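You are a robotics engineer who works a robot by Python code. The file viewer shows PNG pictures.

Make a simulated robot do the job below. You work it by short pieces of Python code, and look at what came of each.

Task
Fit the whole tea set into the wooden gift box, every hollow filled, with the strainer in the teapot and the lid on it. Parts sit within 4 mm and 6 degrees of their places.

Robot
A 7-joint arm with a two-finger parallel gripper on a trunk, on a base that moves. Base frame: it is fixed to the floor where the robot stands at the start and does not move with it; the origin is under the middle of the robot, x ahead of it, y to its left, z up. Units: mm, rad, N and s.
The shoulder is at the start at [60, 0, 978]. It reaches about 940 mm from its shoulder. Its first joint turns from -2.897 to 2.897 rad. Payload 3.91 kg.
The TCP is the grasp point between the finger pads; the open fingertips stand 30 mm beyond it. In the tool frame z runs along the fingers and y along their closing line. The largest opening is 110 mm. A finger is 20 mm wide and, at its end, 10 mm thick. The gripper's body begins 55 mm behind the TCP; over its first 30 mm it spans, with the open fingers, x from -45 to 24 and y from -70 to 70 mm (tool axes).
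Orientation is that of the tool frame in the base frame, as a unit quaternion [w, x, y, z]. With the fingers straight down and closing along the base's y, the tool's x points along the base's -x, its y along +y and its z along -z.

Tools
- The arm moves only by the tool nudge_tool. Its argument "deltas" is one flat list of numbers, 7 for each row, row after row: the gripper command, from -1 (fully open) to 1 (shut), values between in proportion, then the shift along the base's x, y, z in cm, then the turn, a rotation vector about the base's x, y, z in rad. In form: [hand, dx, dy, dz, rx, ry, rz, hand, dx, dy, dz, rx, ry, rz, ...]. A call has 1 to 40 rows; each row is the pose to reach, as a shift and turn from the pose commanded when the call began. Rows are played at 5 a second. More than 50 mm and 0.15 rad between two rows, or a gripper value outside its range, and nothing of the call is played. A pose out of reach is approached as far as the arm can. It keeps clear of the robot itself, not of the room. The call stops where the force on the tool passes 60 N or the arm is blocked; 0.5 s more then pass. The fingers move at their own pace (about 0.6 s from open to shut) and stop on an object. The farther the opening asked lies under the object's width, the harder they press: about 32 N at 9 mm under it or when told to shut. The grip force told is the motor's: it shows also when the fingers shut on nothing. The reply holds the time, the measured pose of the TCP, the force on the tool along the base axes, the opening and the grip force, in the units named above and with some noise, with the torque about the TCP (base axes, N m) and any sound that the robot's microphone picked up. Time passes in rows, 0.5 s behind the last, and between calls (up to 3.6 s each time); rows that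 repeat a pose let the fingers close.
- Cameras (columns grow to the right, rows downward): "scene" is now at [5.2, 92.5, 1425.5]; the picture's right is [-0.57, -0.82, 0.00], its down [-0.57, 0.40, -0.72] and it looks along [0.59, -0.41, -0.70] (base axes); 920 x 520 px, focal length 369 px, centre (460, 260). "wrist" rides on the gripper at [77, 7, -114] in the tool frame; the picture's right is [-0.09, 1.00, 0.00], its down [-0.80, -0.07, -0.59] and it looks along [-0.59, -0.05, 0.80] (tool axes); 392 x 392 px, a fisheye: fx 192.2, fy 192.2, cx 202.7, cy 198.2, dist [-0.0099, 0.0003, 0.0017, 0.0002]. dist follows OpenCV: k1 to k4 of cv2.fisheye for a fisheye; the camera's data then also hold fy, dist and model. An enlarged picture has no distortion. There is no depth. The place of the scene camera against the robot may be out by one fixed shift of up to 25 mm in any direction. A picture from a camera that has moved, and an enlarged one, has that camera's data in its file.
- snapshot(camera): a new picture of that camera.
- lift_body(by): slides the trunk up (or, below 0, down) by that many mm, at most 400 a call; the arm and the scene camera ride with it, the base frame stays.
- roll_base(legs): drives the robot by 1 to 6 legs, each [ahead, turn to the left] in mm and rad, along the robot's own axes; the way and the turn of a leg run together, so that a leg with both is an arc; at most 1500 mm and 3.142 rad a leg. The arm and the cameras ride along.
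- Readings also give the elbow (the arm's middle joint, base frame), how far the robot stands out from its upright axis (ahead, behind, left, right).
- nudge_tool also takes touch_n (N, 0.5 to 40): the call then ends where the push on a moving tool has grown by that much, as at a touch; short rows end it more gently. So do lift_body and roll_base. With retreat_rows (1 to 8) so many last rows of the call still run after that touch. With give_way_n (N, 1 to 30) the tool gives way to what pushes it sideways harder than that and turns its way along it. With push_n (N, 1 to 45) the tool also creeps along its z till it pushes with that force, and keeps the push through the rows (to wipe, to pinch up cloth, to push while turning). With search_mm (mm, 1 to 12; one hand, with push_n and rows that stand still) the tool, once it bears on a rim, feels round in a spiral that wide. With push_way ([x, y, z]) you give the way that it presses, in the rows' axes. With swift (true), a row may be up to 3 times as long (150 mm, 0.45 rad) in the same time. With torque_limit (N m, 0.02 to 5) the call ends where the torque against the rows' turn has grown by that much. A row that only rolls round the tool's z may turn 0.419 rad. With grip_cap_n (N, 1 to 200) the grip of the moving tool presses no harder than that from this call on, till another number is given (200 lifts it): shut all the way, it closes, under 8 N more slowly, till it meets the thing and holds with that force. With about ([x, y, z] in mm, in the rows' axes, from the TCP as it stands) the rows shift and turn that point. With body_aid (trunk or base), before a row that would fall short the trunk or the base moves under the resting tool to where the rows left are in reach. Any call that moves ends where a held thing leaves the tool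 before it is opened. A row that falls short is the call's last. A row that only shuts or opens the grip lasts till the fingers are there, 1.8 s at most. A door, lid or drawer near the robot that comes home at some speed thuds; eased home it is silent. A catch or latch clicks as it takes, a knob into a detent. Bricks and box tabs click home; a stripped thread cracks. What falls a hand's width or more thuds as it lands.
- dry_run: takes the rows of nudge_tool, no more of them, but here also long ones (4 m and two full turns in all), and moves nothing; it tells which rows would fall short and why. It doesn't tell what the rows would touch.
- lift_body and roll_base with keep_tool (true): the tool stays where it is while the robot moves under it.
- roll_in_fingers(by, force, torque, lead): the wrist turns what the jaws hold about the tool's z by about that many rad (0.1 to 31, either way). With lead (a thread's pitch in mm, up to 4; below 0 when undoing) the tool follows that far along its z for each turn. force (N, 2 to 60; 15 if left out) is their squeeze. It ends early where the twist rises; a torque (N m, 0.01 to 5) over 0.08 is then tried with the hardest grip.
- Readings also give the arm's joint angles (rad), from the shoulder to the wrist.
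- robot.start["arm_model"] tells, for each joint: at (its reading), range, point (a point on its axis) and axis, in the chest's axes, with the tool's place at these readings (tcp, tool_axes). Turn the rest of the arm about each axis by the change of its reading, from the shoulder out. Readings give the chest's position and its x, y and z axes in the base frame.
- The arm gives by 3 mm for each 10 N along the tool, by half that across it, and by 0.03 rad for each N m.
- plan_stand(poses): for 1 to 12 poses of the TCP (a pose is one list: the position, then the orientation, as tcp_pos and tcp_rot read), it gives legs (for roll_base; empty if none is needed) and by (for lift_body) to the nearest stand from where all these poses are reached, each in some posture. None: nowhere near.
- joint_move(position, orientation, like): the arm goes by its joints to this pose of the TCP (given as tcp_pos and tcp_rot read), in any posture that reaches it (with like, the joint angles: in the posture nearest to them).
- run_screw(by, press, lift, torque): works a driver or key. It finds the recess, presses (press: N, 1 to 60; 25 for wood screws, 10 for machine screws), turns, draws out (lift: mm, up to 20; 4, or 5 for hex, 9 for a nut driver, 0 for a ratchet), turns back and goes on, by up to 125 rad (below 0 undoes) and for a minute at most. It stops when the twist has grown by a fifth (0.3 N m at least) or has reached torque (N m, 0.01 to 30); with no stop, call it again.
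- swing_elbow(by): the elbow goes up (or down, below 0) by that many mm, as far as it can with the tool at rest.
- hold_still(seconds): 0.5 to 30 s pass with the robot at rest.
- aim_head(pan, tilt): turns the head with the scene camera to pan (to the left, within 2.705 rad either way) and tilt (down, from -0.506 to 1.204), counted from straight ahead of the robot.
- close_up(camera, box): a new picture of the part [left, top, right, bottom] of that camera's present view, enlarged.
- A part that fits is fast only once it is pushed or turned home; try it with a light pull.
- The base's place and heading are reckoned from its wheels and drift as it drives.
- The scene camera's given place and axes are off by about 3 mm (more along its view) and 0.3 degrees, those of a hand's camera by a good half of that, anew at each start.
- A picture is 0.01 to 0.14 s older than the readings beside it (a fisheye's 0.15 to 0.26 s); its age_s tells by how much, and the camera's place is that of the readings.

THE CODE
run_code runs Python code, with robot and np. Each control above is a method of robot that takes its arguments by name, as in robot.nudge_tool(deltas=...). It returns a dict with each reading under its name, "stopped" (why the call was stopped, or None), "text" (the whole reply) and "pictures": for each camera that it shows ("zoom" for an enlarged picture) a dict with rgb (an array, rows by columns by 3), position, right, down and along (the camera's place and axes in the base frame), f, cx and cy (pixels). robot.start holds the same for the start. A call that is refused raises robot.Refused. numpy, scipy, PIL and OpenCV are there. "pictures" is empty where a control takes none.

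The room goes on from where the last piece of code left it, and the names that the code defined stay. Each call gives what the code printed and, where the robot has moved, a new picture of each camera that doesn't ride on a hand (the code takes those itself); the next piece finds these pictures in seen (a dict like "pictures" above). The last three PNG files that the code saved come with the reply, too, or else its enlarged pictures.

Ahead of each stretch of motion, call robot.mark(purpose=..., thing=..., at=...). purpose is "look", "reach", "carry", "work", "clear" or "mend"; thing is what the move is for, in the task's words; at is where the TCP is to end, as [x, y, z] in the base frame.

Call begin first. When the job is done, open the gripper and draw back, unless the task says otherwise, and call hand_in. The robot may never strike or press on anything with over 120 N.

Request:
begin()

```text
The code runs in /workdir/runs/start0.
clock: 0.0
tcp_pos: [102.8, -399.0, 1075.5]
tcp_rot: [0.0, 0.0, 1.0, 0.0]
contact_force: [0.3, 0.3, 0.7]
ft_torque: [0.01, 0.01, -0.02]
gripper_width: 110.1
gripper_force: 0.0
joint angles: [0.639, 0.077, -0.871, 1.841, 0.061, 1.25, -1.529]
elbow: [86.1, -54.8, 1356.2]
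trunk travel left (down, up): [-423.0, 187.0]
robot x, y, heading: [3.0, 2.4, -0.001]
stands out: [250.0, 250.0, 258.0, 469.0]
chest position: [-0.5, 0.1, 978.1]
chest axes: [[1.0, 0.0, 0.0], [0.0, 1.0, 0.0], [0.0, 0.0, 1.0]]
head pan, tilt: [-0.613, 0.771]
at 0 s; pictures: scene
```

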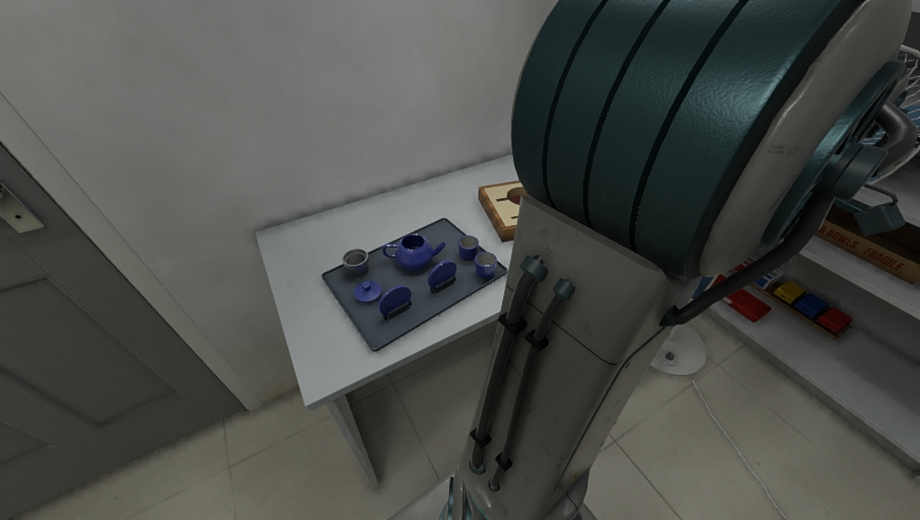

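```python
import json
print(robot.start.keys())
print({k:v for k,v in robot.start.items() if k not in ('pictures',)})
from PIL import Image
r=robot.close_up(camera="scene", box=[310,200,520,360])
z=r['pictures']['zoom']
print({k:v for k,v in z.items() if k!='rgb'}, z['rgb'].shape)
Image.fromarray(z['rgb']).save('a.png')
r=robot.snapshot(camera="wrist")
w=r['pictures']['wrist']
print({k:v for k,v in w.items() if k!='rgb'}, w['rgb'].shape)
Image.fromarray(w['rgb']).save('b.png')
```

```text
dict_keys(['stopped', 'text', 'clock', 'tcp_pos', 'tcp_rot', 'contact_force', 'ft_torque', 'gripper_width', 'gripper_force', 'joint angles', 'elbow', 'trunk travel left (down, up)', 'robot x, y, heading', 'stands out', 'chest position', 'chest axes', 'head pan, tilt', 'pictures', 'arm_model'])
{'stopped': None, 'text': 'clock: 0.0\ntcp_pos: [102.8, -399.0, 1075.5]\ntcp_rot: [0.0, 0.0, 1.0, 0.0]\ncontact_force: [0.3, 0.3, 0.7]\nft_torque: [0.01, 0.01, -0.02]\ngripper_width: 110.1\ngripper_force: 0.0\njoint angles: [0.639, 0.077, -0.871, 1.841, 0.061, 1.25, -1.529]\nelbow: [86.1, -54.8, 1356.2]\ntrunk travel left (down, up): [-423.0, 187.0]\nrobot x, y, heading: [3.0, 2.4, -0.001]\nstands out: [250.0, 250.0, 258.0, 469.0]\nchest position: [-0.5, 0.1, 978.1]\nchest axes: [[1.0, 0.0, 0.0], [0.0, 1.0, 0.0], [0.0, 0.0, 1.0]]\nhead pan, tilt: [-0.613, 0.771]', 'clock': 0.0, 'tcp_pos': [102.8, -399.0, 1075.5], 'tcp_rot': [0.0, 0.0, 1.0, 0.0], 'contact_force': [0.3, 0.3, 0.7], 'ft_torque': [0.01, 0.01, -0.02], 'gripper_width': 110.1, 'gripper_force': 0.0, 'joint angles': [0.639, 0.077, -0.871, 1.841, 0.061, 1.25, -1.529], 'elbow': [86.1, -54.8, 1356.2], 'trunk travel left (down, up)': [-423.0, 187.0], 'robot x, y, heading': [3.0, 2.4, -0.001], 'stands out': [250.0, 250.0, 258.0, 469.0], 'chest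 position': [-0.5, 0.1, 978.1], 'chest axes': [[1.0, 0.0, 0.0], [0.0, 1.0, 0.0], [0.0, 0.0, 1.0]], 'head pan, tilt': [-0.613, 0.771], 'arm_model': {'at': [0.63949, 0.07697, -0.87144, 1.8422, 0.06178, 1.25053, -1.52856], 'range': [[-2.86234, 2.86234], [-1.46608, 2.05949], [-2.56563, 2.56563], [0.03491, 2.56563], [-2.86234, 2.86234], [-2.00713, 2.00713], [-3.00197, 3.00197]], 'point': [[60.0, 0.0, -159.9], [60.0, 0.0, 0.1], [67.0, -5.2, 113.7], [85.7, -55.1, 377.1], [92.9, -173.0, 377.6], [102.4, -398.7, 302.7], [102.4, -398.7, 232.7]], 'axis': [[0.0, 0.0, -1.0], [0.5968, 0.8024, 0.0], [0.0617, -0.0458, 0.997], [0.9964, 0.0613, -0.0588], [0.0397, -0.9483, -0.3148], [0.9991, 0.0419, -0.0002], [-0.0002, 0.0, -1.0]], 'slides': [False, False, False, False, False, False, False], 'tcp': [102.4, -398.7, 97.7], 'tool_axes': [[-1.0, 0.0003, 0.0002], [0.0003, 1.0, 0.0], [-0.0002, 0.0, -1.0]]}}
{'position': array([   5.2,   92.5, 1425.5]), 'right': array([-0.575 , -0.8182,  0.    ]), 'down': array([-0.5704,  0.4009, -0.7168]), 'along': array([ 0.5865, -0.4122, -0.6972]), 'f': 1198.4, 'cx': 606.2, 'cy': 195.0, 'age_s': 0.036} (520, 920, 3)
{'position': array([  25.4, -391.1, 1190.4]), 'right': array([ 8.98e-02,  9.96e-01, -2.00e-04]), 'down': array([ 0.7999, -0.072 ,  0.5957]), 'along': array([ 0.5932, -0.0537, -0.8032]), 'f': 192.2, 'cx': 202.7, 'cy': 198.2, 'fy': 192.2, 'dist': array([-0.0099,  0.0003,  0.0017,  0.0002]), 'model': 'fisheye', 'age_s': 0.207} (392, 392, 3)
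at 0 s; pictures: a.png, b.png
```

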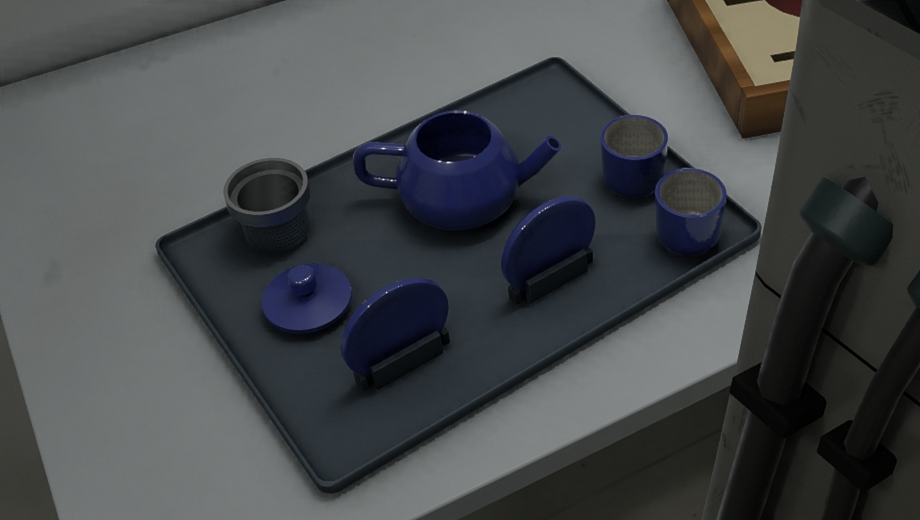

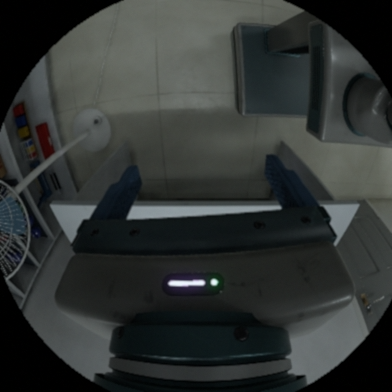

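```python
import cv2
from scipy.spatial.transform import Rotation as Rot
from scipy.optimize import least_squares
np.set_printoptions(precision=2, suppress=True, linewidth=150)
def camR(p):
    R=np.array([p['right'],p['down'],p['along']],float).T
    u,s,vt=np.linalg.svd(R); return u@vt
def ray(p,u,v):
    if p.get('model')=='fisheye':
        x=(u-p['cx'])/p['f']; y=(v-p['cy'])/p['fy']; rd=np.hypot(x,y); th=rd; k=p['dist']
        for _ in range(20): th=rd/(1+k[0]*th**2+k[1]*th**4+k[2]*th**6+k[3]*th**8)
        d=np.array([np.sin(th)*x/max(rd,1e-9),np.sin(th)*y/max(rd,1e-9),np.cos(th)])
    else:
        d=np.array([(u-p['cx'])/p['f'],(v-p['cy'])/p['f'],1.])
    d=camR(p)@d
    return d/np.linalg.norm(d)
def onz(p,u,v,z):
    d=ray(p,u,v); o=np.array(p['position'],float); return o+d*(z-o[2])/d[2]
def proj(p,P):
    P=np.atleast_2d(np.array(P,float)); c=(P-np.array(p['position']))@camR(p)
    if p.get('model')=='fisheye':
        r=np.hypot(c[:,0],c[:,1]); th=np.arctan2(r,c[:,2]); k=p['dist']
        td=th*(1+k[0]*th**2+k[1]*th**4+k[2]*th**6+k[3]*th**8)
        return np.c_[p['cx']+p['f']*td*c[:,0]/np.maximum(r,1e-9),p['cy']+p['fy']*td*c[:,1]/np.maximum(r,1e-9)]
    return np.c_[p['cx']+p['f']*c[:,0]/c[:,2],p['cy']+p['f']*c[:,1]/c[:,2]]
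def tri(obs):
    A=np.zeros((3,3));b=np.zeros(3)
    for p,u,v in obs:
        d=ray(p,u,v);M=np.eye(3)-np.outer(d,d);A+=M;b+=M@np.array(p['position'])
    X=np.linalg.solve(A,b)
    return X,[float(np.linalg.norm(np.cross(X-np.array(p['position']),ray(p,u,v)))) for p,u,v in obs]
def save(p,name,gam=0.7,scale=1):
    a=p['rgb'] if isinstance(p,dict) else p
    a=(255*(a/255.)**gam).astype(np.uint8)
    if scale!=1: a=cv2.resize(a,None,fx=scale,fy=scale,interpolation=cv2.INTER_CUBIC)
    Image.fromarray(a).save(name)
def zoom(cam,box): return robot.close_up(camera=cam,box=[float(b) for b in box])['pictures']['zoom']
S0=robot.start['pictures']['scene']; W0=w; Z0=z
z1=zoom('wrist',[320,170,385,235]); save(z1,'a.png',scale=2)
z2=zoom('scene',[270,360,423,446]); save(z2,'b.png')
z3=zoom('scene',[440,170,593,256]); save(z3,'c.png')
print(tri([(S0,305,405),(W0,358,204)]))
# keep sharp views of the tray from this stand
A_views={}
for n,b in dict(strainer=[310,235,463,321],pot=[360,210,513,296],sauc=[345,255,498,341]).items():
    A_views[n]=zoom('scene',b)
A_views['box']=z3
```

```text
(array([415.9 , 152.52, 763.95]), [2.34364862562227, 2.3436486256222824])
at 0 s; pictures: a.png, b.png, c.png
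```

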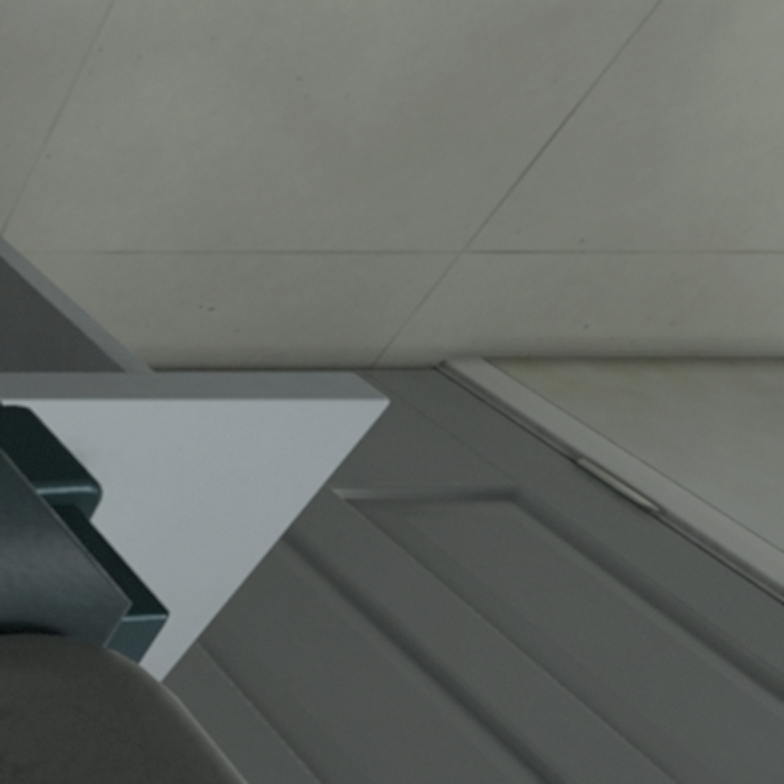

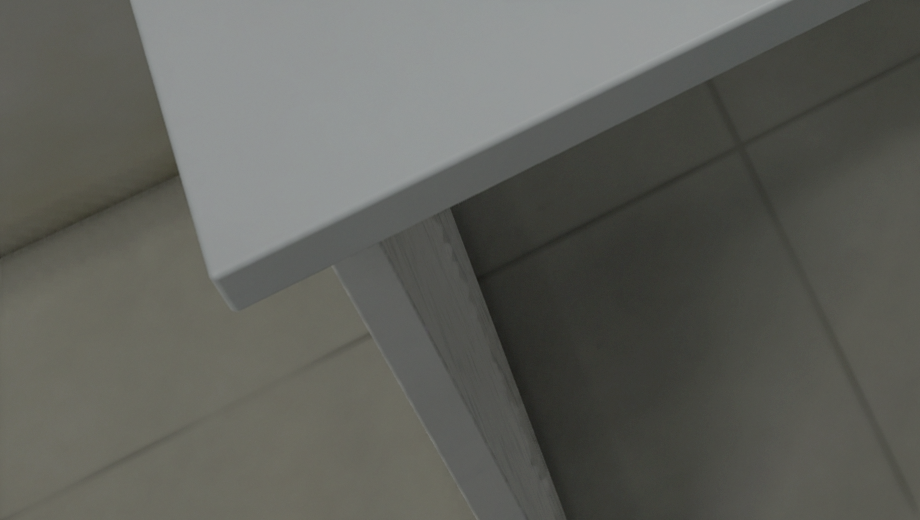

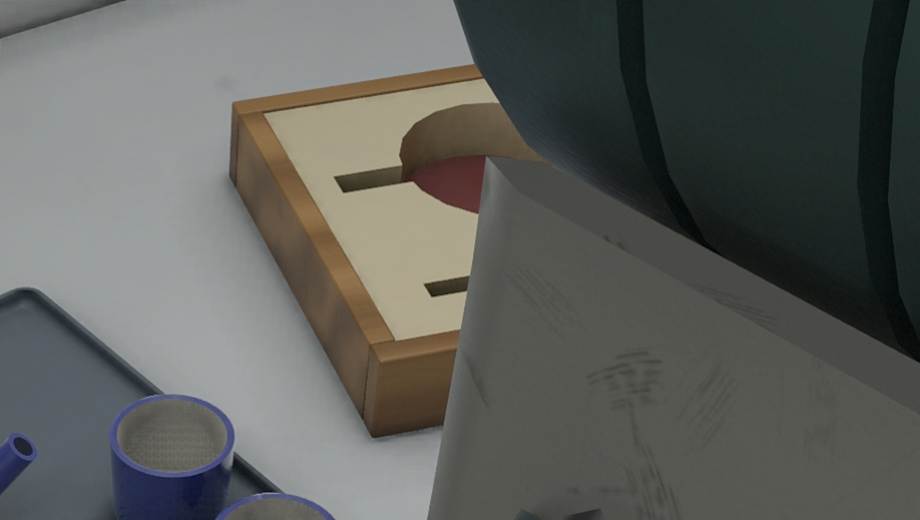

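```python
print(tri([(z2,213,277),(z1,389/2,401/2)]))
T=760
for n,(u,v,h) in dict(tray_fl=(326,490,8),tray_bl=(157,243,8),tray_br=(556,58,8),tray_fr=(762,230,8),strainer=(266,185,55),lid=(302,274,30),pot=(453,136,75),cup1=(634,136,55),cup2=(690,191,55),s1=(400,282,80),s2=(555,200,80),spout=(553,144,70),handle=(357,155,55)).items():
    print(n,onz(Z0,u,v,T+h))
print('box',onz(z3,373,436,T),onz(z3,373,345,T+50),onz(z3,233,103,T+50))
print('table',onz(S0,257,232,T),onz(W0,51,203,T), 'leg',onz(S0,377,487,0),'fan',onz(S0,672,355,0),onz(W0,92,130,0))
```

```text
(array([410.61, 151.4 , 771.9 ]), [3.716643475861692, 3.716643475861694])
tray_fl [442.08   0.53 768.  ]
tray_bl [710.93  11.48 768.  ]
tray_br [ 727.38 -360.33  768.  ]
tray_fr [ 458.47 -371.53  768.  ]
strainer [671.57 -69.37 815.  ]
lid [598.34 -59.51 790.  ]
pot [ 619.04 -199.51  835.  ]
cup1 [ 559.73 -323.37  815.  ]
cup2 [ 486.87 -321.1   815.  ]
s1 [508.47 -96.85 840.  ]
s2 [ 514.17 -221.53  840.  ]
spout [ 573.54 -258.46  830.  ]
handle [ 662.68 -139.11  815.  ]
box [ 555.87 -434.38  760.  ] [ 560.91 -433.42  810.  ] [ 748.53 -498.79  810.  ]
table [985.06 100.61 760.  ] [ 315.15 -978.15  760.  ] leg [461.86 116.06   0.  ] fan [  181.23 -1167.15     0.  ] [  242.6  -1189.73     0.  ]
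at 0 s; pictures: none, as the robot has not moved
```

```python
print('chest',onz(W0,310,22,818),onz(W0,308,140,818))
print('base',onz(W0,235,25,250),onz(W0,238,115,250))
q=[0,0,1,0]
print(robot.plan_stand(poses=[[672,-69,900]+q,[672,-69,810]+q,[630,-780,900]+q,[630,-780,810]+q,[487,-321,810]+q]))
z=zoom('wrist',[0,0,392,220]); save(z,'a.png',scale=2)
z=zoom('wrist',[0,100,130,300]); save(z,'b.png',scale=2)
```

```text
chest [-102.35 -171.88  818.  ] [ 161.17 -168.64  818.  ]
base [-227.74 -223.41  250.  ] [ 230.3  -236.22  250.  ]
{'stopped': None, 'text': 'legs: [[0.0, -1.19], [403.9, 0.0], [0.0, 1.19]]\nby: 0.0', 'legs': [[0.0, -1.19], [403.9, 0.0], [0.0, 1.19]], 'by': 0.0, 'pictures': {}}
at 0 s; pictures: scene, a.png, b.png
```

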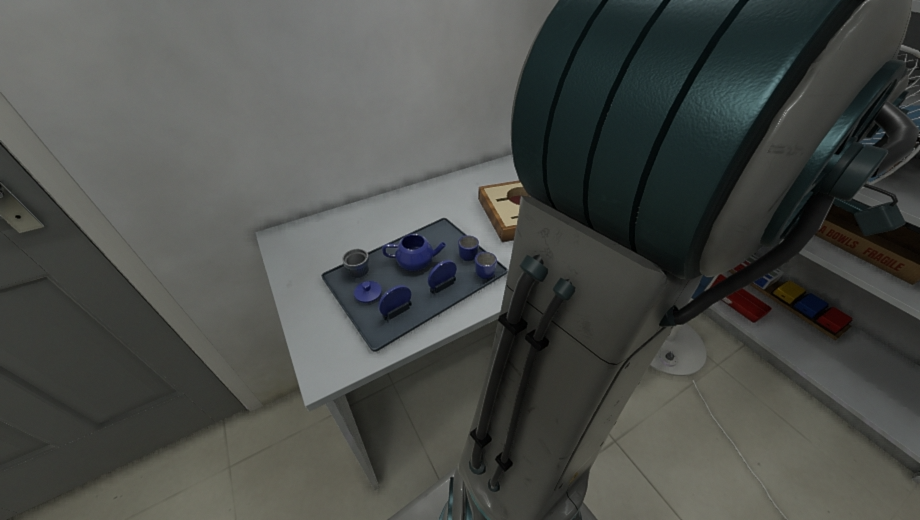

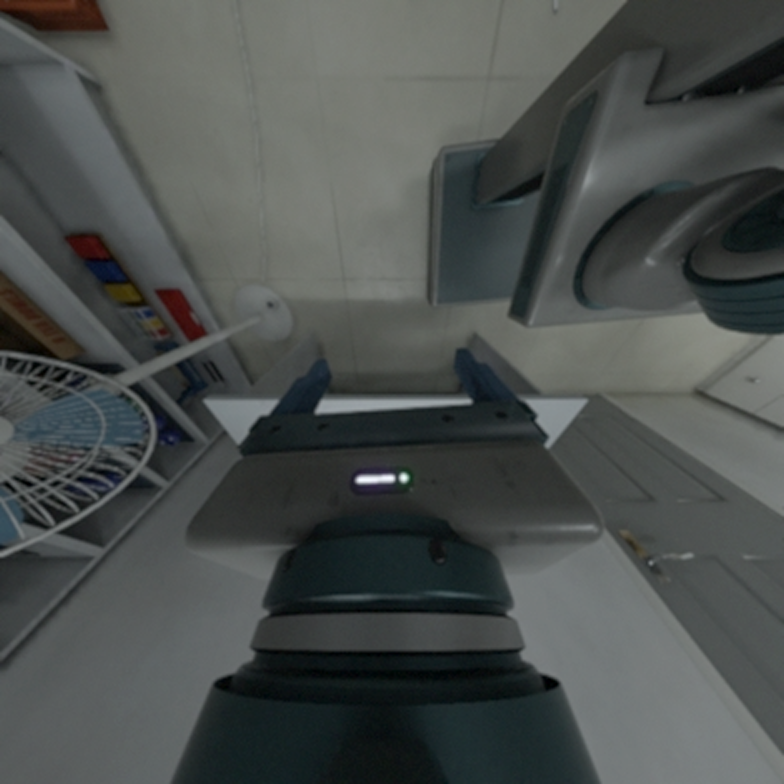

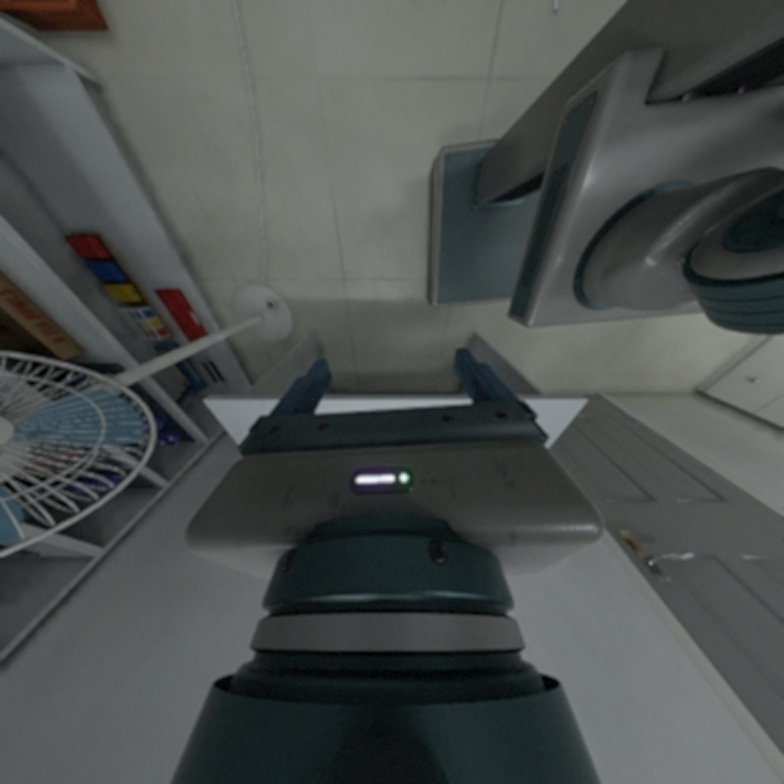

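```python
robot.mark(purpose="reach",thing="tea set and gift box",at=[146,-778,1075])
r=robot.roll_base(legs=[[0,-1.35],[378,0],[0,1.27]])
print(r['text'])
r=robot.aim_head(pan=-0.12,tilt=0.85)
print(r['text'])
last=r
```

```text
clock: 9.1
tcp_pos: [-252.1, -612.9, 1076.0]
tcp_rot: [0.0, 0.559, 0.829, 0.0]
contact_force: [0.2, 0.0, -0.1]
ft_torque: [-0.01, 0.0, -0.03]
gripper_width: 110.1
gripper_force: 0.0
joint angles: [0.641, 0.077, -0.871, 1.843, 0.063, 1.25, -1.529]
elbow: [61.8, -469.9, 1354.3]
trunk travel left (down, up): [-423.0, 187.0]
robot x, y, heading: [80.3, -365.8, -1.188]
stands out: [250.0, 255.0, 258.0, 469.0]
chest position: [78.7, -369.5, 977.4]
chest axes: [[0.3746, -0.9272, 0.0], [0.9272, 0.3746, 0.0], [0.0, 0.0, 1.0]]
head pan, tilt: [-0.613, 0.771]
stops so far: 1
stopped in leg 3: the robot was blocked (the scanner: something stands in the base's way); the commanded pose is now the measured one
clock: 10.4
tcp_pos: [-252.0, -613.0, 1076.0]
tcp_rot: [0.0, 0.559, 0.829, 0.0]
contact_force: [-0.1, -0.2, -0.3]
ft_torque: [-0.01, -0.01, 0.01]
gripper_width: 110.1
gripper_force: 0.0
joint angles: [0.641, 0.077, -0.871, 1.843, 0.063, 1.25, -1.529]
elbow: [61.8, -469.9, 1354.3]
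trunk travel left (down, up): [-423.0, 187.0]
robot x, y, heading: [80.3, -365.8, -1.188]
stands out: [250.0, 255.0, 258.0, 469.0]
chest position: [78.7, -369.5, 977.4]
chest axes: [[0.3749, -0.9271, 0.0], [0.9271, 0.3749, 0.0], [0.0, 0.0, 1.0]]
head pan, tilt: [-0.12, 0.852]
stops so far: 1
at 10 s; pictures: scene
```

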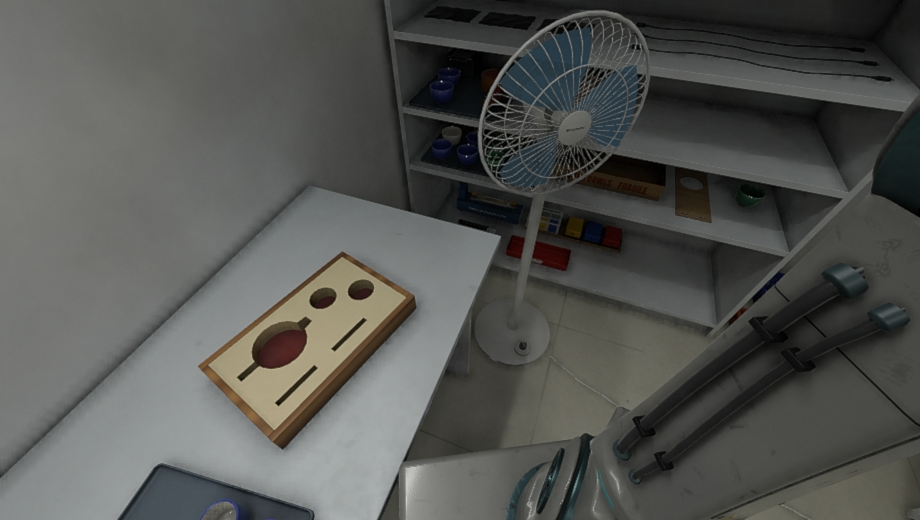

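```python
S1=seen['scene']; print({k:v for k,v in S1.items() if k!='rgb'})
for zz in (780,800,818): print('chest corner',onz(S1,402,463,zz))
print('edge',onz(S1,500,236,765),onz(S1,378,518,765))
B_views={}
B_views['all']=zoom('scene',[130,245,490,450]); save(B_views['all'],'a.png')
B_views['pot']=zoom('scene',[195,305,348,391]); save(B_views['pot'],'b.png')
B_views['cups']=zoom('scene',[275,245,428,331])
B_views['slots']=zoom('scene',[245,315,408,410])
B_views['corner']=zoom('scene',[190,360,350,450])
W1=zoom('wrist',[0,0,392,392]); save(W1,'c.png',scale=2)
```

```text
{'position': array([ 214.2, -333.1, 1417.8]), 'right': array([-0.97, -0.26,  0.  ]), 'down': array([-0.2 ,  0.73, -0.66]), 'along': array([ 0.17, -0.64, -0.75]), 'f': 368.7, 'cx': 460.0, 'cy': 260.0, 'age_s': 0.037}
chest corner [ 337.79 -445.05  780.  ]
chest corner [ 333.91 -441.54  800.  ]
chest corner [ 330.42 -438.38  818.  ]
edge [ 288.4  -988.72  765.  ] [ 348.46 -370.98  765.  ]
at 10 s; pictures: a.png, b.png, c.png
```

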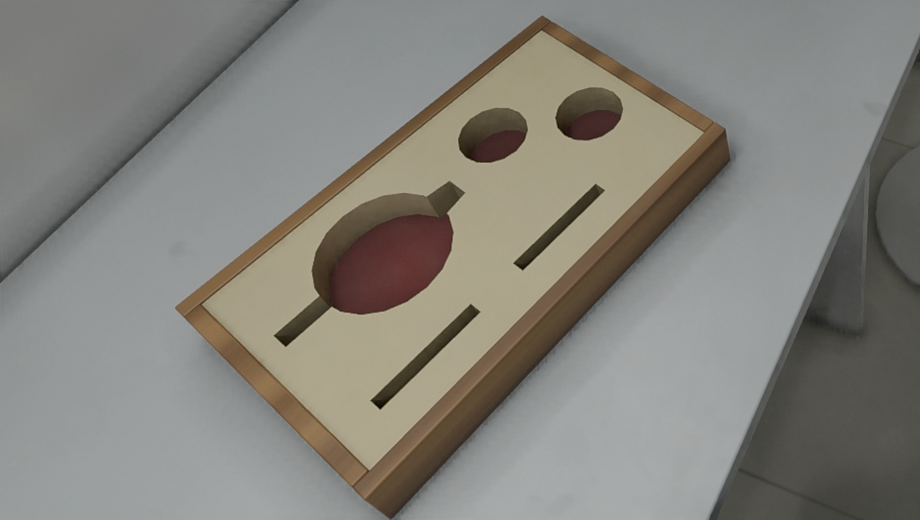

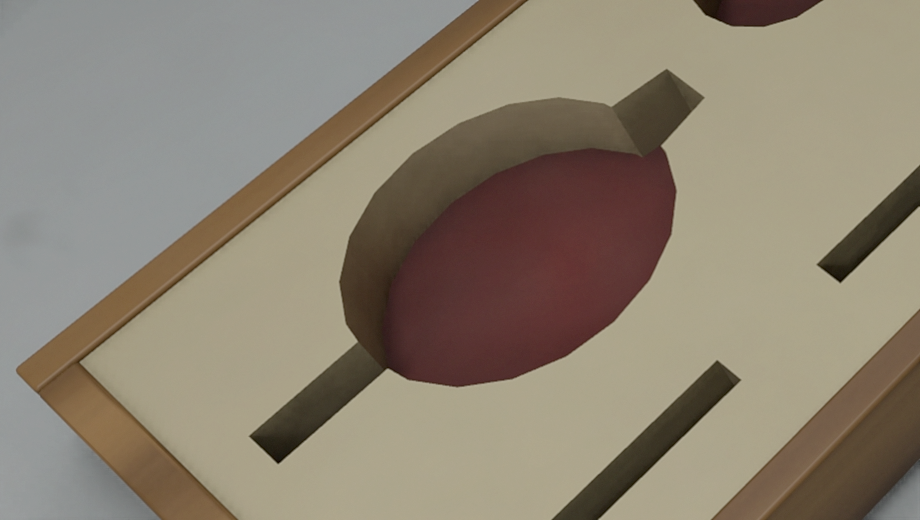

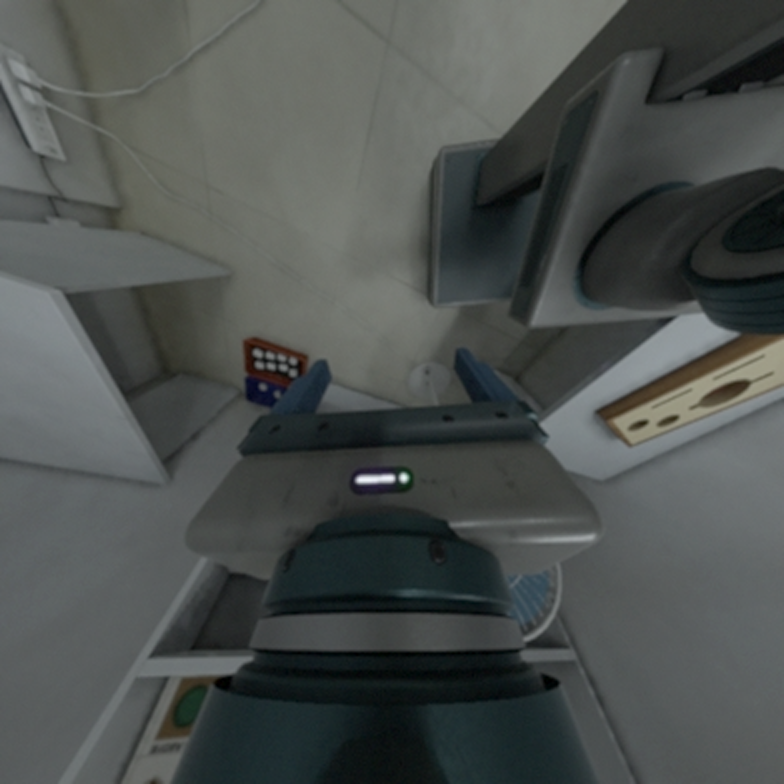

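```python
robot.mark(purpose="look",thing="tea set and gift box",at=[-252,-613,1076])
r=robot.aim_head(pan=1.02,tilt=0.98); last=r
print(r['text'])
S2=robot.snapshot(camera='scene')['pictures']['scene']
print({k:v for k,v in S2.items() if k!='rgb'})
for n,(u,v) in dict(pot=(383,253),cupA=(492,135),cupB=(589,113),s1=(425,357),s2=(559,227)).items(): print(n,onz(B_views['all'],u,v,812))
p0=np.array(r['tcp_pos'])
way=[([-50,-800,1076],0.4),([250,-800,1050],0.7),([520,-790,900],0.85),([520,-790,810],0.85),([600,-560,950],0.85),([610,-200,950],0.6),([610,-200,810],0.6),([660,-75,920],1.2),([660,-75,810],1.2),([480,-325,920],1.2),([480,-325,810],1.2)]
d=[]
for p,a in way: d+=[-1]+list((np.array(p)-p0)/10)+[0,0,a]
print(robot.dry_run(deltas=[float(x) for x in d])['text'])
```

```text
clock: 12.2
tcp_pos: [-252.0, -613.0, 1076.0]
tcp_rot: [0.0, 0.559, 0.829, 0.0]
contact_force: [-1.0, -0.1, 0.3]
ft_torque: [0.01, 0.0, -0.03]
gripper_width: 110.1
gripper_force: 0.2
joint angles: [0.641, 0.077, -0.871, 1.843, 0.063, 1.25, -1.529]
elbow: [61.8, -469.9, 1354.3]
trunk travel left (down, up): [-423.0, 187.0]
robot x, y, heading: [80.3, -365.8, -1.188]
stands out: [250.0, 255.0, 276.0, 469.0]
chest position: [78.7, -369.5, 977.4]
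chest axes: [[0.3748, -0.9271, 0.0], [0.9271, 0.3748, 0.0], [0.0, 0.0, 1.0]]
head pan, tilt: [1.021, 0.981]
stops so far: 1
{'position': array([ 273.1, -255.8, 1406.2]), 'right': array([-0.17, -0.99,  0.  ]), 'down': array([-0.82,  0.14, -0.56]), 'along': array([ 0.55, -0.09, -0.83]), 'f': 368.7, 'cx': 460.0, 'cy': 260.0, 'age_s': 0.039}
pot [ 616.13 -562.17  812.  ]
cupA [ 592.14 -675.53  812.  ]
cupB [ 527.56 -715.41  812.  ]
s1 [ 545.51 -502.21  812.  ]
s2 [ 503.88 -614.41  812.  ]
every row is in reach
at 12 s; pictures: scene
```

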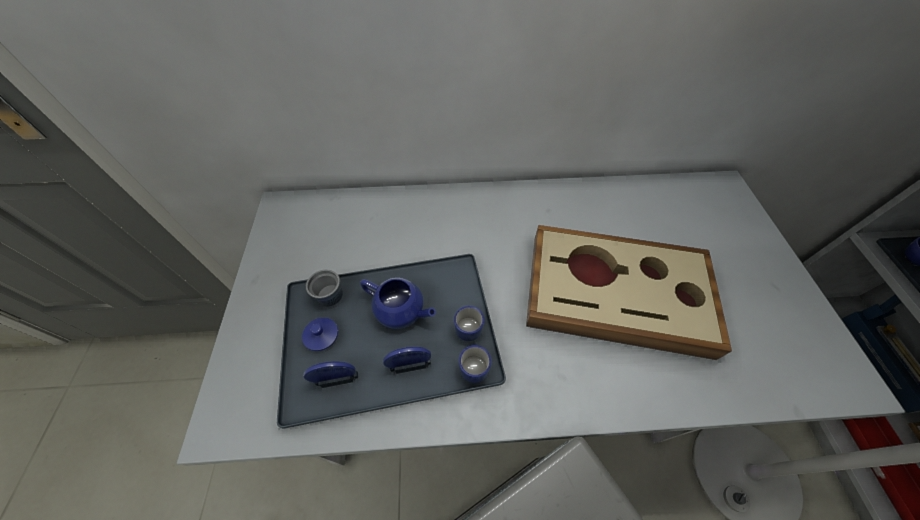

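```python
def zc(u,v,k=6,cam='scene'):
    if cam=='scene': return zoom(cam,[u-460/k,v-260/k,u+460/k,v+260/k])
    return zoom(cam,[u-196/k,v-196/k,u+196/k,v+196/k])
C={}
C['pot']=zc(398,303); C['str']=zc(330,310); C['sauc']=zc(368,366); C['cups']=zc(470,345)
C['hpot']=zc(595,268); C['hcups']=zc(665,283); C['hs1']=zc(595,305); C['hs2']=zc(665,320)
C['trayL']=zc(320,400);C['trayR']=zc(470,280); C['corner']=zc(200,450)
save(C['pot'],'a.png'); save(C['str'],'b.png'); save(C['sauc'],'c.png')
```

```text
at 12 s; pictures: a.png, b.png, c.png
```

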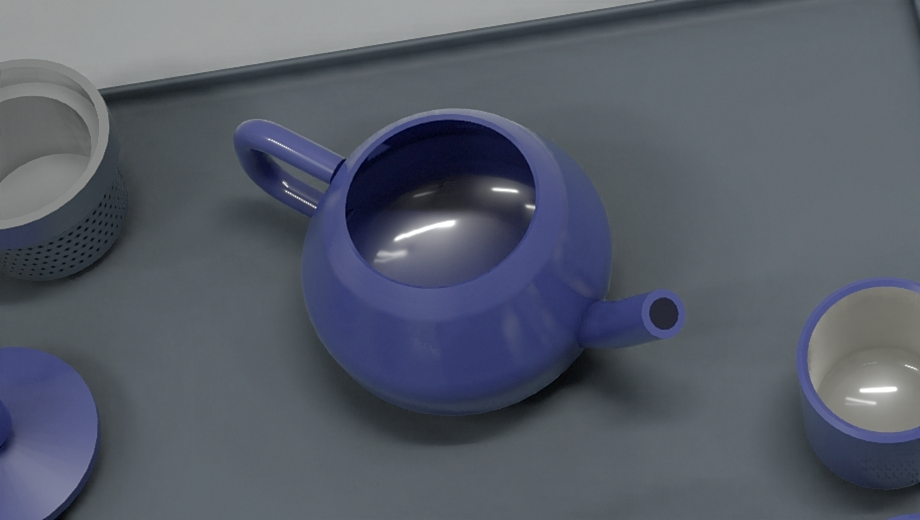

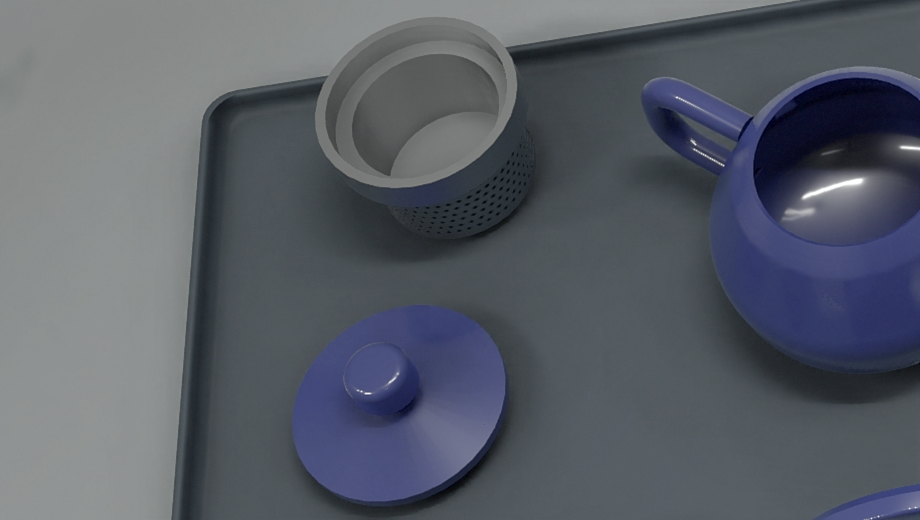

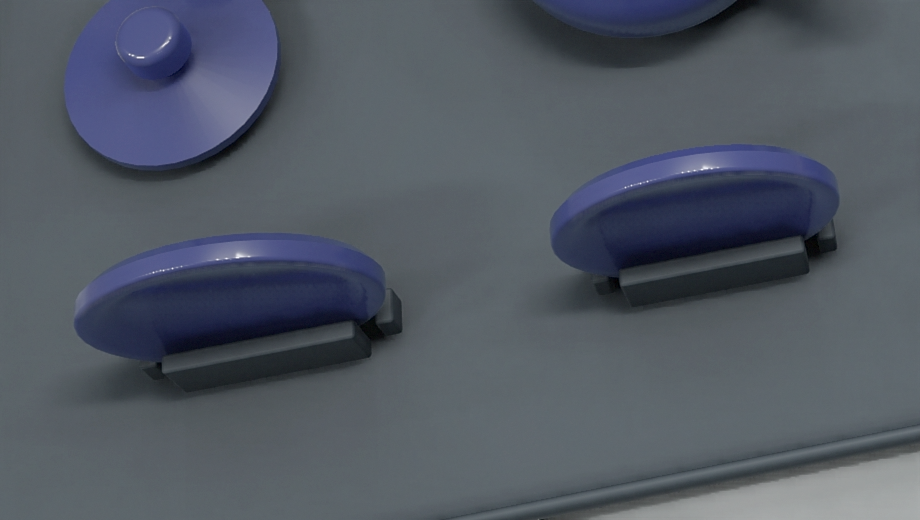

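```python
save(C['cups'],'a.png'); save(C['hpot'],'b.png'); save(C['hcups'],'c.png')
```

```text
at 12 s; pictures: a.png, b.png, c.png
```

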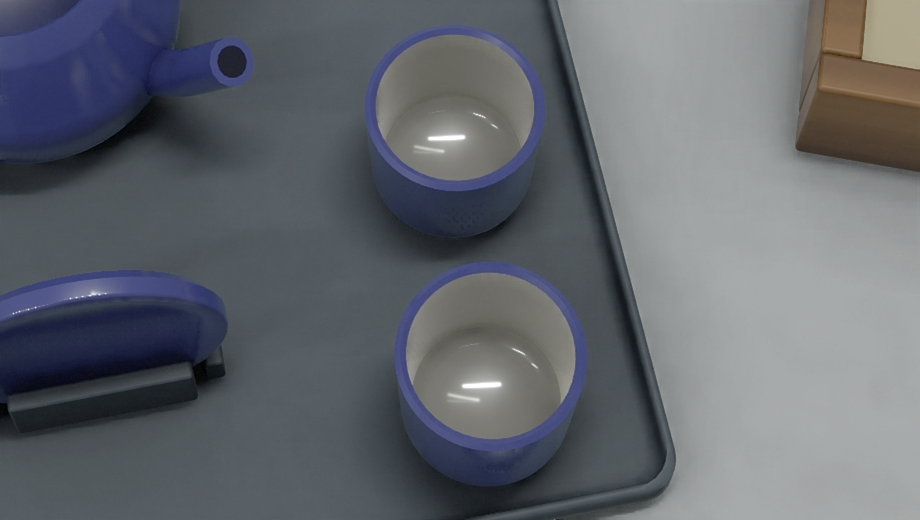

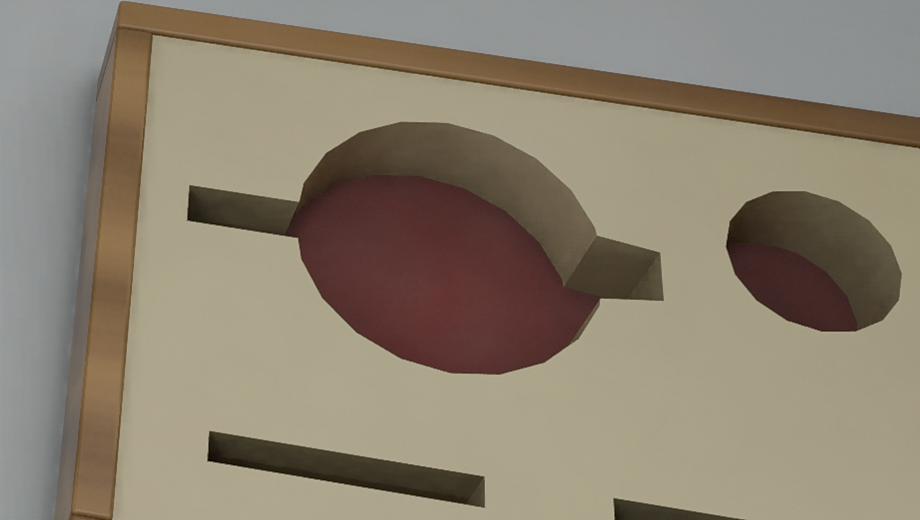

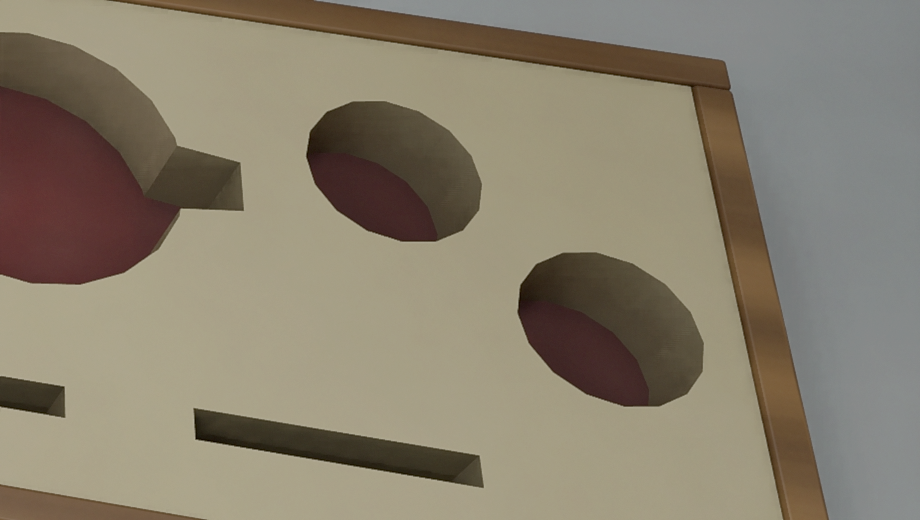

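```python
save(A_views['strainer'],'a.png'); save(A_views['pot'],'b.png'); save(A_views['sauc'],'c.png')
```

```text
at 12 s; pictures: a.png, b.png, c.png
```

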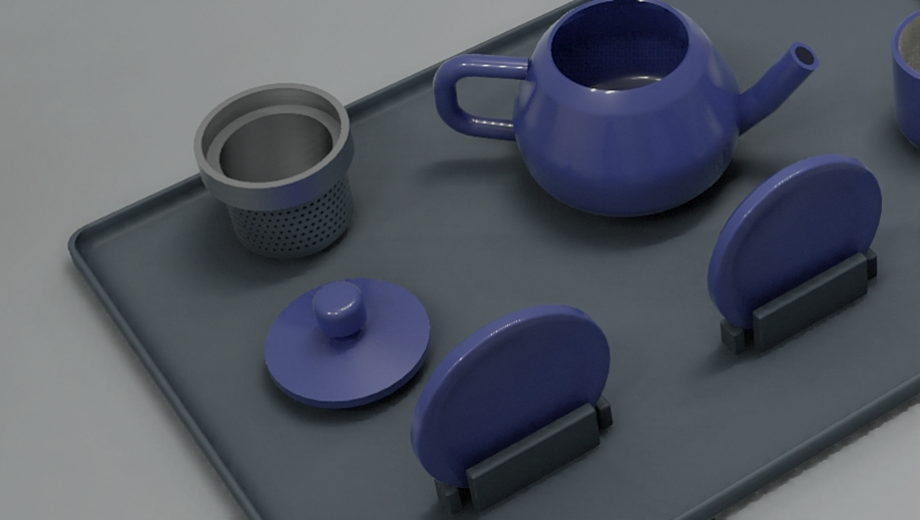

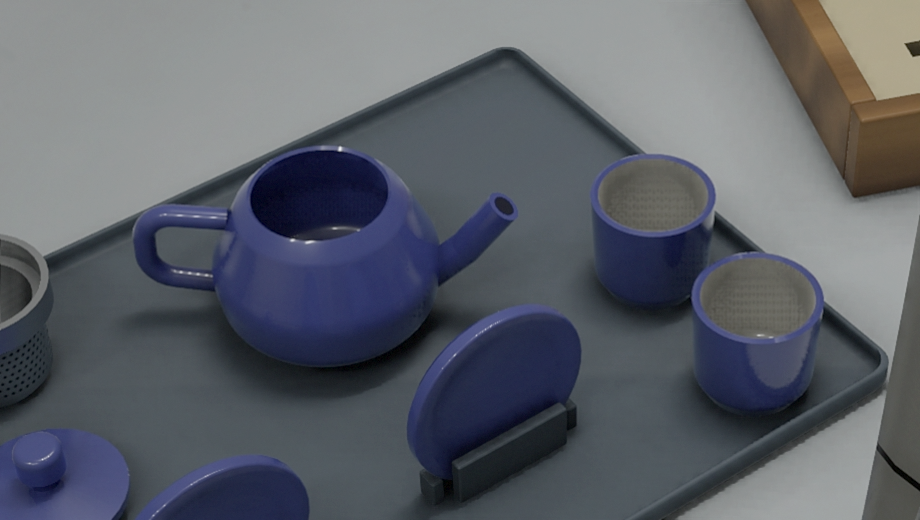

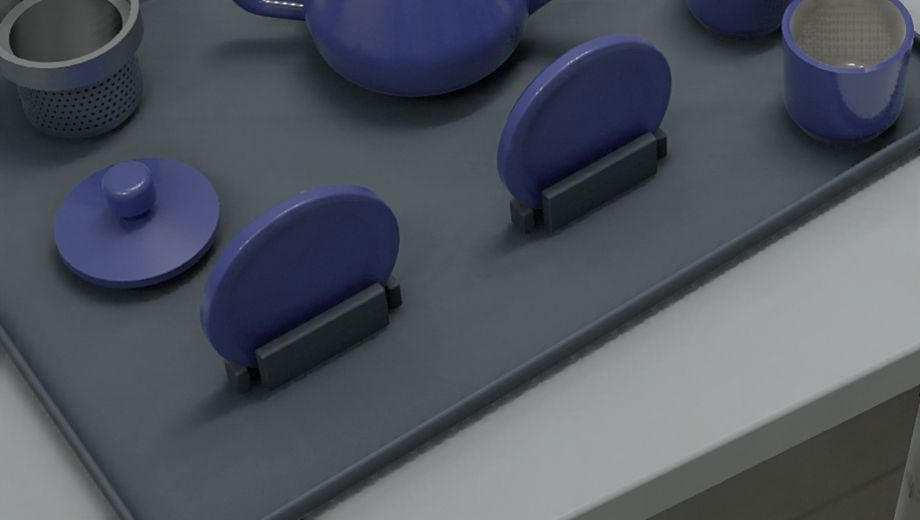

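```python
A=A_views;B=B_views
def adj(p,t,rv):
    q=dict(p); R=Rot.from_rotvec(rv).as_matrix()
    q['position']=np.array(p['position'])+t
    for k in('right','down','along'): q[k]=R@np.array(p[k])
    return q
pts=dict(spout=((C['pot'],664,313.5),(A['pot'],503.5,206)),
 mouth=((C['pot'],441.5,204),(A['pot'],319.5,196.5)),
 cup1=((C['cups'],455,109),(A['pot'],654.5,195.5)),
 cup2=((C['cups'],491,355.5),(A['pot'],758,298)),
 strn=((C['str'],416.5,102.5),(A['strainer'],273,136)),
 boxb=((C['cups'],796,150),(A['pot'],855,197)),
 foamBL=((C['hpot'],153,35),(A['box'],263,112)),
 h1=((C['hpot'],189.5,185),(A['box'],333,177)),
 h2=((C['hpot'],187.5,220),(A['box'],343,192)),
 s1a=((C['hpot'],209.5,431),(A['box'],424,283)),
 s1b=((C['hpot'],207.5,460.5),(A['box'],431,297)),
 rack1=((C['sauc'],185,391),(A['sauc'],266,388)),
 rack1r=((C['sauc'],371,356),(A['sauc'],389,322)),
 rack2=((C['sauc'],631,306),(A['sauc'],551,230)),
 rack2r=((C['sauc'],809,273),(A['sauc'],657,173)),
 knob=((C['str'],374,370),(A['strainer'],337,298)))
def res(x):
    o=[]
    for k,(a,b) in pts.items():
        pb=adj(b[0],[x[0],x[1],0],[0,0,x[2]])
        d1=ray(*a);d2=ray(pb,b[1],b[2]);n=np.cross(d1,d2);n/=np.linalg.norm(n)
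        o.append(n@(pb['position']-a[0]['position'])/0.5)
    return o+[x[0]/20,x[1]/20,x[2]/0.03]
s=least_squares(res,[0,0,0],loss='soft_l1'); print(s.x,s.x[2],s.fun)
xa=s.x
for k,(a,b) in pts.items(): print(k,tri([a,(adj(b[0],[xa[0],xa[1],0],[0,0,xa[2]]),b[1],b[2])]))
print('B-C',tri([(C['hpot'],153,35),(B['pot'],80,362)]),tri([(C['hpot'],189.5,185),(B['pot'],249,436)]),tri([(C['hpot'],663,300),(B['pot'],704,98)]))
```

```text
[ 5.65 -9.62 -0.02] -0.016649737418683936 [-0.08 -0.16  0.43 -0.17  1.09  0.86 -0.21 -0.03 -0.57  0.35 -0.41 -2.22 -0.39 -0.16  0.35  0.74  0.28 -0.48 -0.55]
spout (array([ 536.81, -254.47,  869.28]), [0.01978221737362454, 0.0197822173736683])
mouth (array([ 577.02, -198.65,  874.35]), [0.04073371553437803, 0.04073371553442769])
cup1 (array([ 518.47, -311.95,  857.85]), [0.10799970278851921, 0.10799970278841735])
cup2 (array([ 450.79, -308.79,  857.44]), [0.04265393539169055, 0.04265393539159497])
strn (array([624.74, -76.82, 859.72]), [0.27273213894285325, 0.27273213894280424])
boxb (array([ 510.47, -411.74,  810.88]), [0.21601788911201905, 0.21601788911200392])
foamBL (array([ 680.52, -486.55,  851.58]), [0.05196703883559437, 0.051967038835720306])
h1 (array([ 624.13, -481.7 ,  849.08]), [0.00800364149271674, 0.008003641492753927])
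h2 (array([ 611.19, -476.69,  850.34]), [0.14338153040323717, 0.14338153040314258])
s1a (array([ 540.49, -461.4 ,  850.62]), [0.08747269814107558, 0.08747269814110992])
s1b (array([ 532.07, -458.17,  849.87]), [0.10250234830552757, 0.10250234830554117])
rack1 (array([462.34, -68.17, 815.24]), [0.5555064201545026, 0.555506420154536])
rack1r (array([ 463.26, -116.26,  814.57]), [0.09679599959113815, 0.0967959995910811])
rack2 (array([ 464.94, -184.88,  815.01]), [0.0402347863615507, 0.04023478636143618])
rack2r (array([ 466.33, -232.74,  813.37]), [0.08818844199402791, 0.08818844199379489])
knob (array([550.25, -64.1 , 845.72]), [0.18475705163072362, 0.18475705163062475])
B-C (array([ 670.64, -481.01,  864.81]), [0.08963119185836804, 0.08963119185852347]) (array([ 613.77, -475.05,  865.32]), [0.1102008975351994, 0.11020089753526441]) (array([ 553.18, -597.54,  864.39]), [0.17613305488979034, 0.17613305488978323])
at 12 s; pictures: none, as the robot has not moved
```

```python
from scipy.ndimage import map_coordinates, gaussian_filter
AA={k:adj(v,[xa[0],xa[1],0],[0,0,xa[2]]) for k,v in A.items()}
def circ(c,r,n=120,a0=0,a1=2*np.pi):
    t=np.linspace(a0,a1,n,endpoint=False); return np.c_[c[0]+r*np.cos(t),c[1]+r*np.sin(t),np.full(n,c[2])]
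def blue(p):
    a=gaussian_filter(p['rgb'].astype(float),(1,1,0)); return (a[...,2]-a[...,1])/(a.sum(2)+5)
def hull(p,c,zs,th=0.085):
    from scipy.ndimage import binary_fill_holes
    m=binary_fill_holes(blue(p)>th).astype(float); out=[]
    for zz in zs:
        best=0
        for rr in np.arange(15,55,0.1):
            uv=proj(p,circ([c[0],c[1],zz],rr,180))
            if (map_coordinates(m,[uv[:,1],uv[:,0]],order=1)<0.5).sum()<=1: best=rr
        out.append(best)
    return np.array(out),m
zs=np.arange(812,880,2.)
h1,m1=hull(C['pot'],[577,-198.65],zs); h2,m2=hull(AA['pot'],[577,-198.65],zs)
print(np.c_[zs-814,h1,h2])
def below(p,top,uv):
    s=least_squares(lambda d:proj(p,[top[0],top[1],top[2]-d[0]])[0]-uv,[20.]); return s.x[0],s.fun
F=850.3
t=onz(C['hpot'],596,236,F); print('depth',below(C['hpot'],t,np.array([563,286])))
for n,uv in dict(h1=(189.5,185),h2=(187.5,220),h3=(298,202),h4=(297,237),sp1=(596,236),sp2=(599,298),sp3=(660,253),sp4=(663,300),a=(209.5,431),b=(207.5,460.5),c=(484.5,477),d=(484.5,507)).items(): print(n,onz(C['hpot'],*uv,F))
Image.fromarray((np.vstack([m1,m2])*255).astype(np.uint8)).save('a.png')
save(A['pot']['rgb'][120:390,110:550],'b.png',gam=0.6,scale=2.5)
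```

```text
[[-2.  34.6 28.7]
 [ 0.  35.5 30.7]
 [ 2.  36.4 32.8]
 [ 4.  37.3 34.7]
 [ 6.  38.2 36.5]
 [ 8.  39.2 38.4]
 [10.  40.1 40.2]
 [12.  40.9 40.5]
 [14.  41.7 40.9]
 [16.  41.8 41.3]
 [18.  42.2 41.8]
 [20.  42.6 42.5]
 [22.  42.9 43.2]
 [24.  43.2 43.8]
 [26.  43.5 44.3]
 [28.  43.6 43.9]
 [30.  43.6 43.4]
 [32.  42.6 43. ]
 [34.  42.  42.4]
 [36.  40.8 41.5]
 [38.  40.2 40.6]
 [40.  39.2 39.7]
 [42.  38.3 38.6]
 [44.  37.7 37.5]
 [46.  36.7 36.6]
 [48.  35.6 35.6]
 [50.  34.7 34.7]
 [52.  33.6 33.7]
 [54.  32.5 32.6]
 [56.  31.5 31.3]
 [58.  30.4 29.3]
 [60.  29.2 27. ]
 [62.  28.  24.8]
 [64.  26.8 22.6]]
depth (np.float64(28.552004298756454), array([0.42, 0.27]))
h1 [ 623.35 -481.21  850.3 ]
h2 [ 611.08 -476.78  850.3 ]
h3 [ 611.87 -511.82  850.3 ]
h4 [ 599.74 -507.39  850.3 ]
sp1 [ 585.25 -596.11  850.3 ]
sp2 [ 564.41 -588.24  850.3 ]
sp3 [ 576.34 -612.55  850.3 ]
sp4 [ 560.64 -606.57  850.3 ]
a [ 540.72 -461.47  850.3 ]
b [ 531.79 -458.06  850.3 ]
c [ 513.99 -533.03  850.3 ]
d [ 505.15 -529.57  850.3 ]
at 12 s; pictures: a.png, b.png
```

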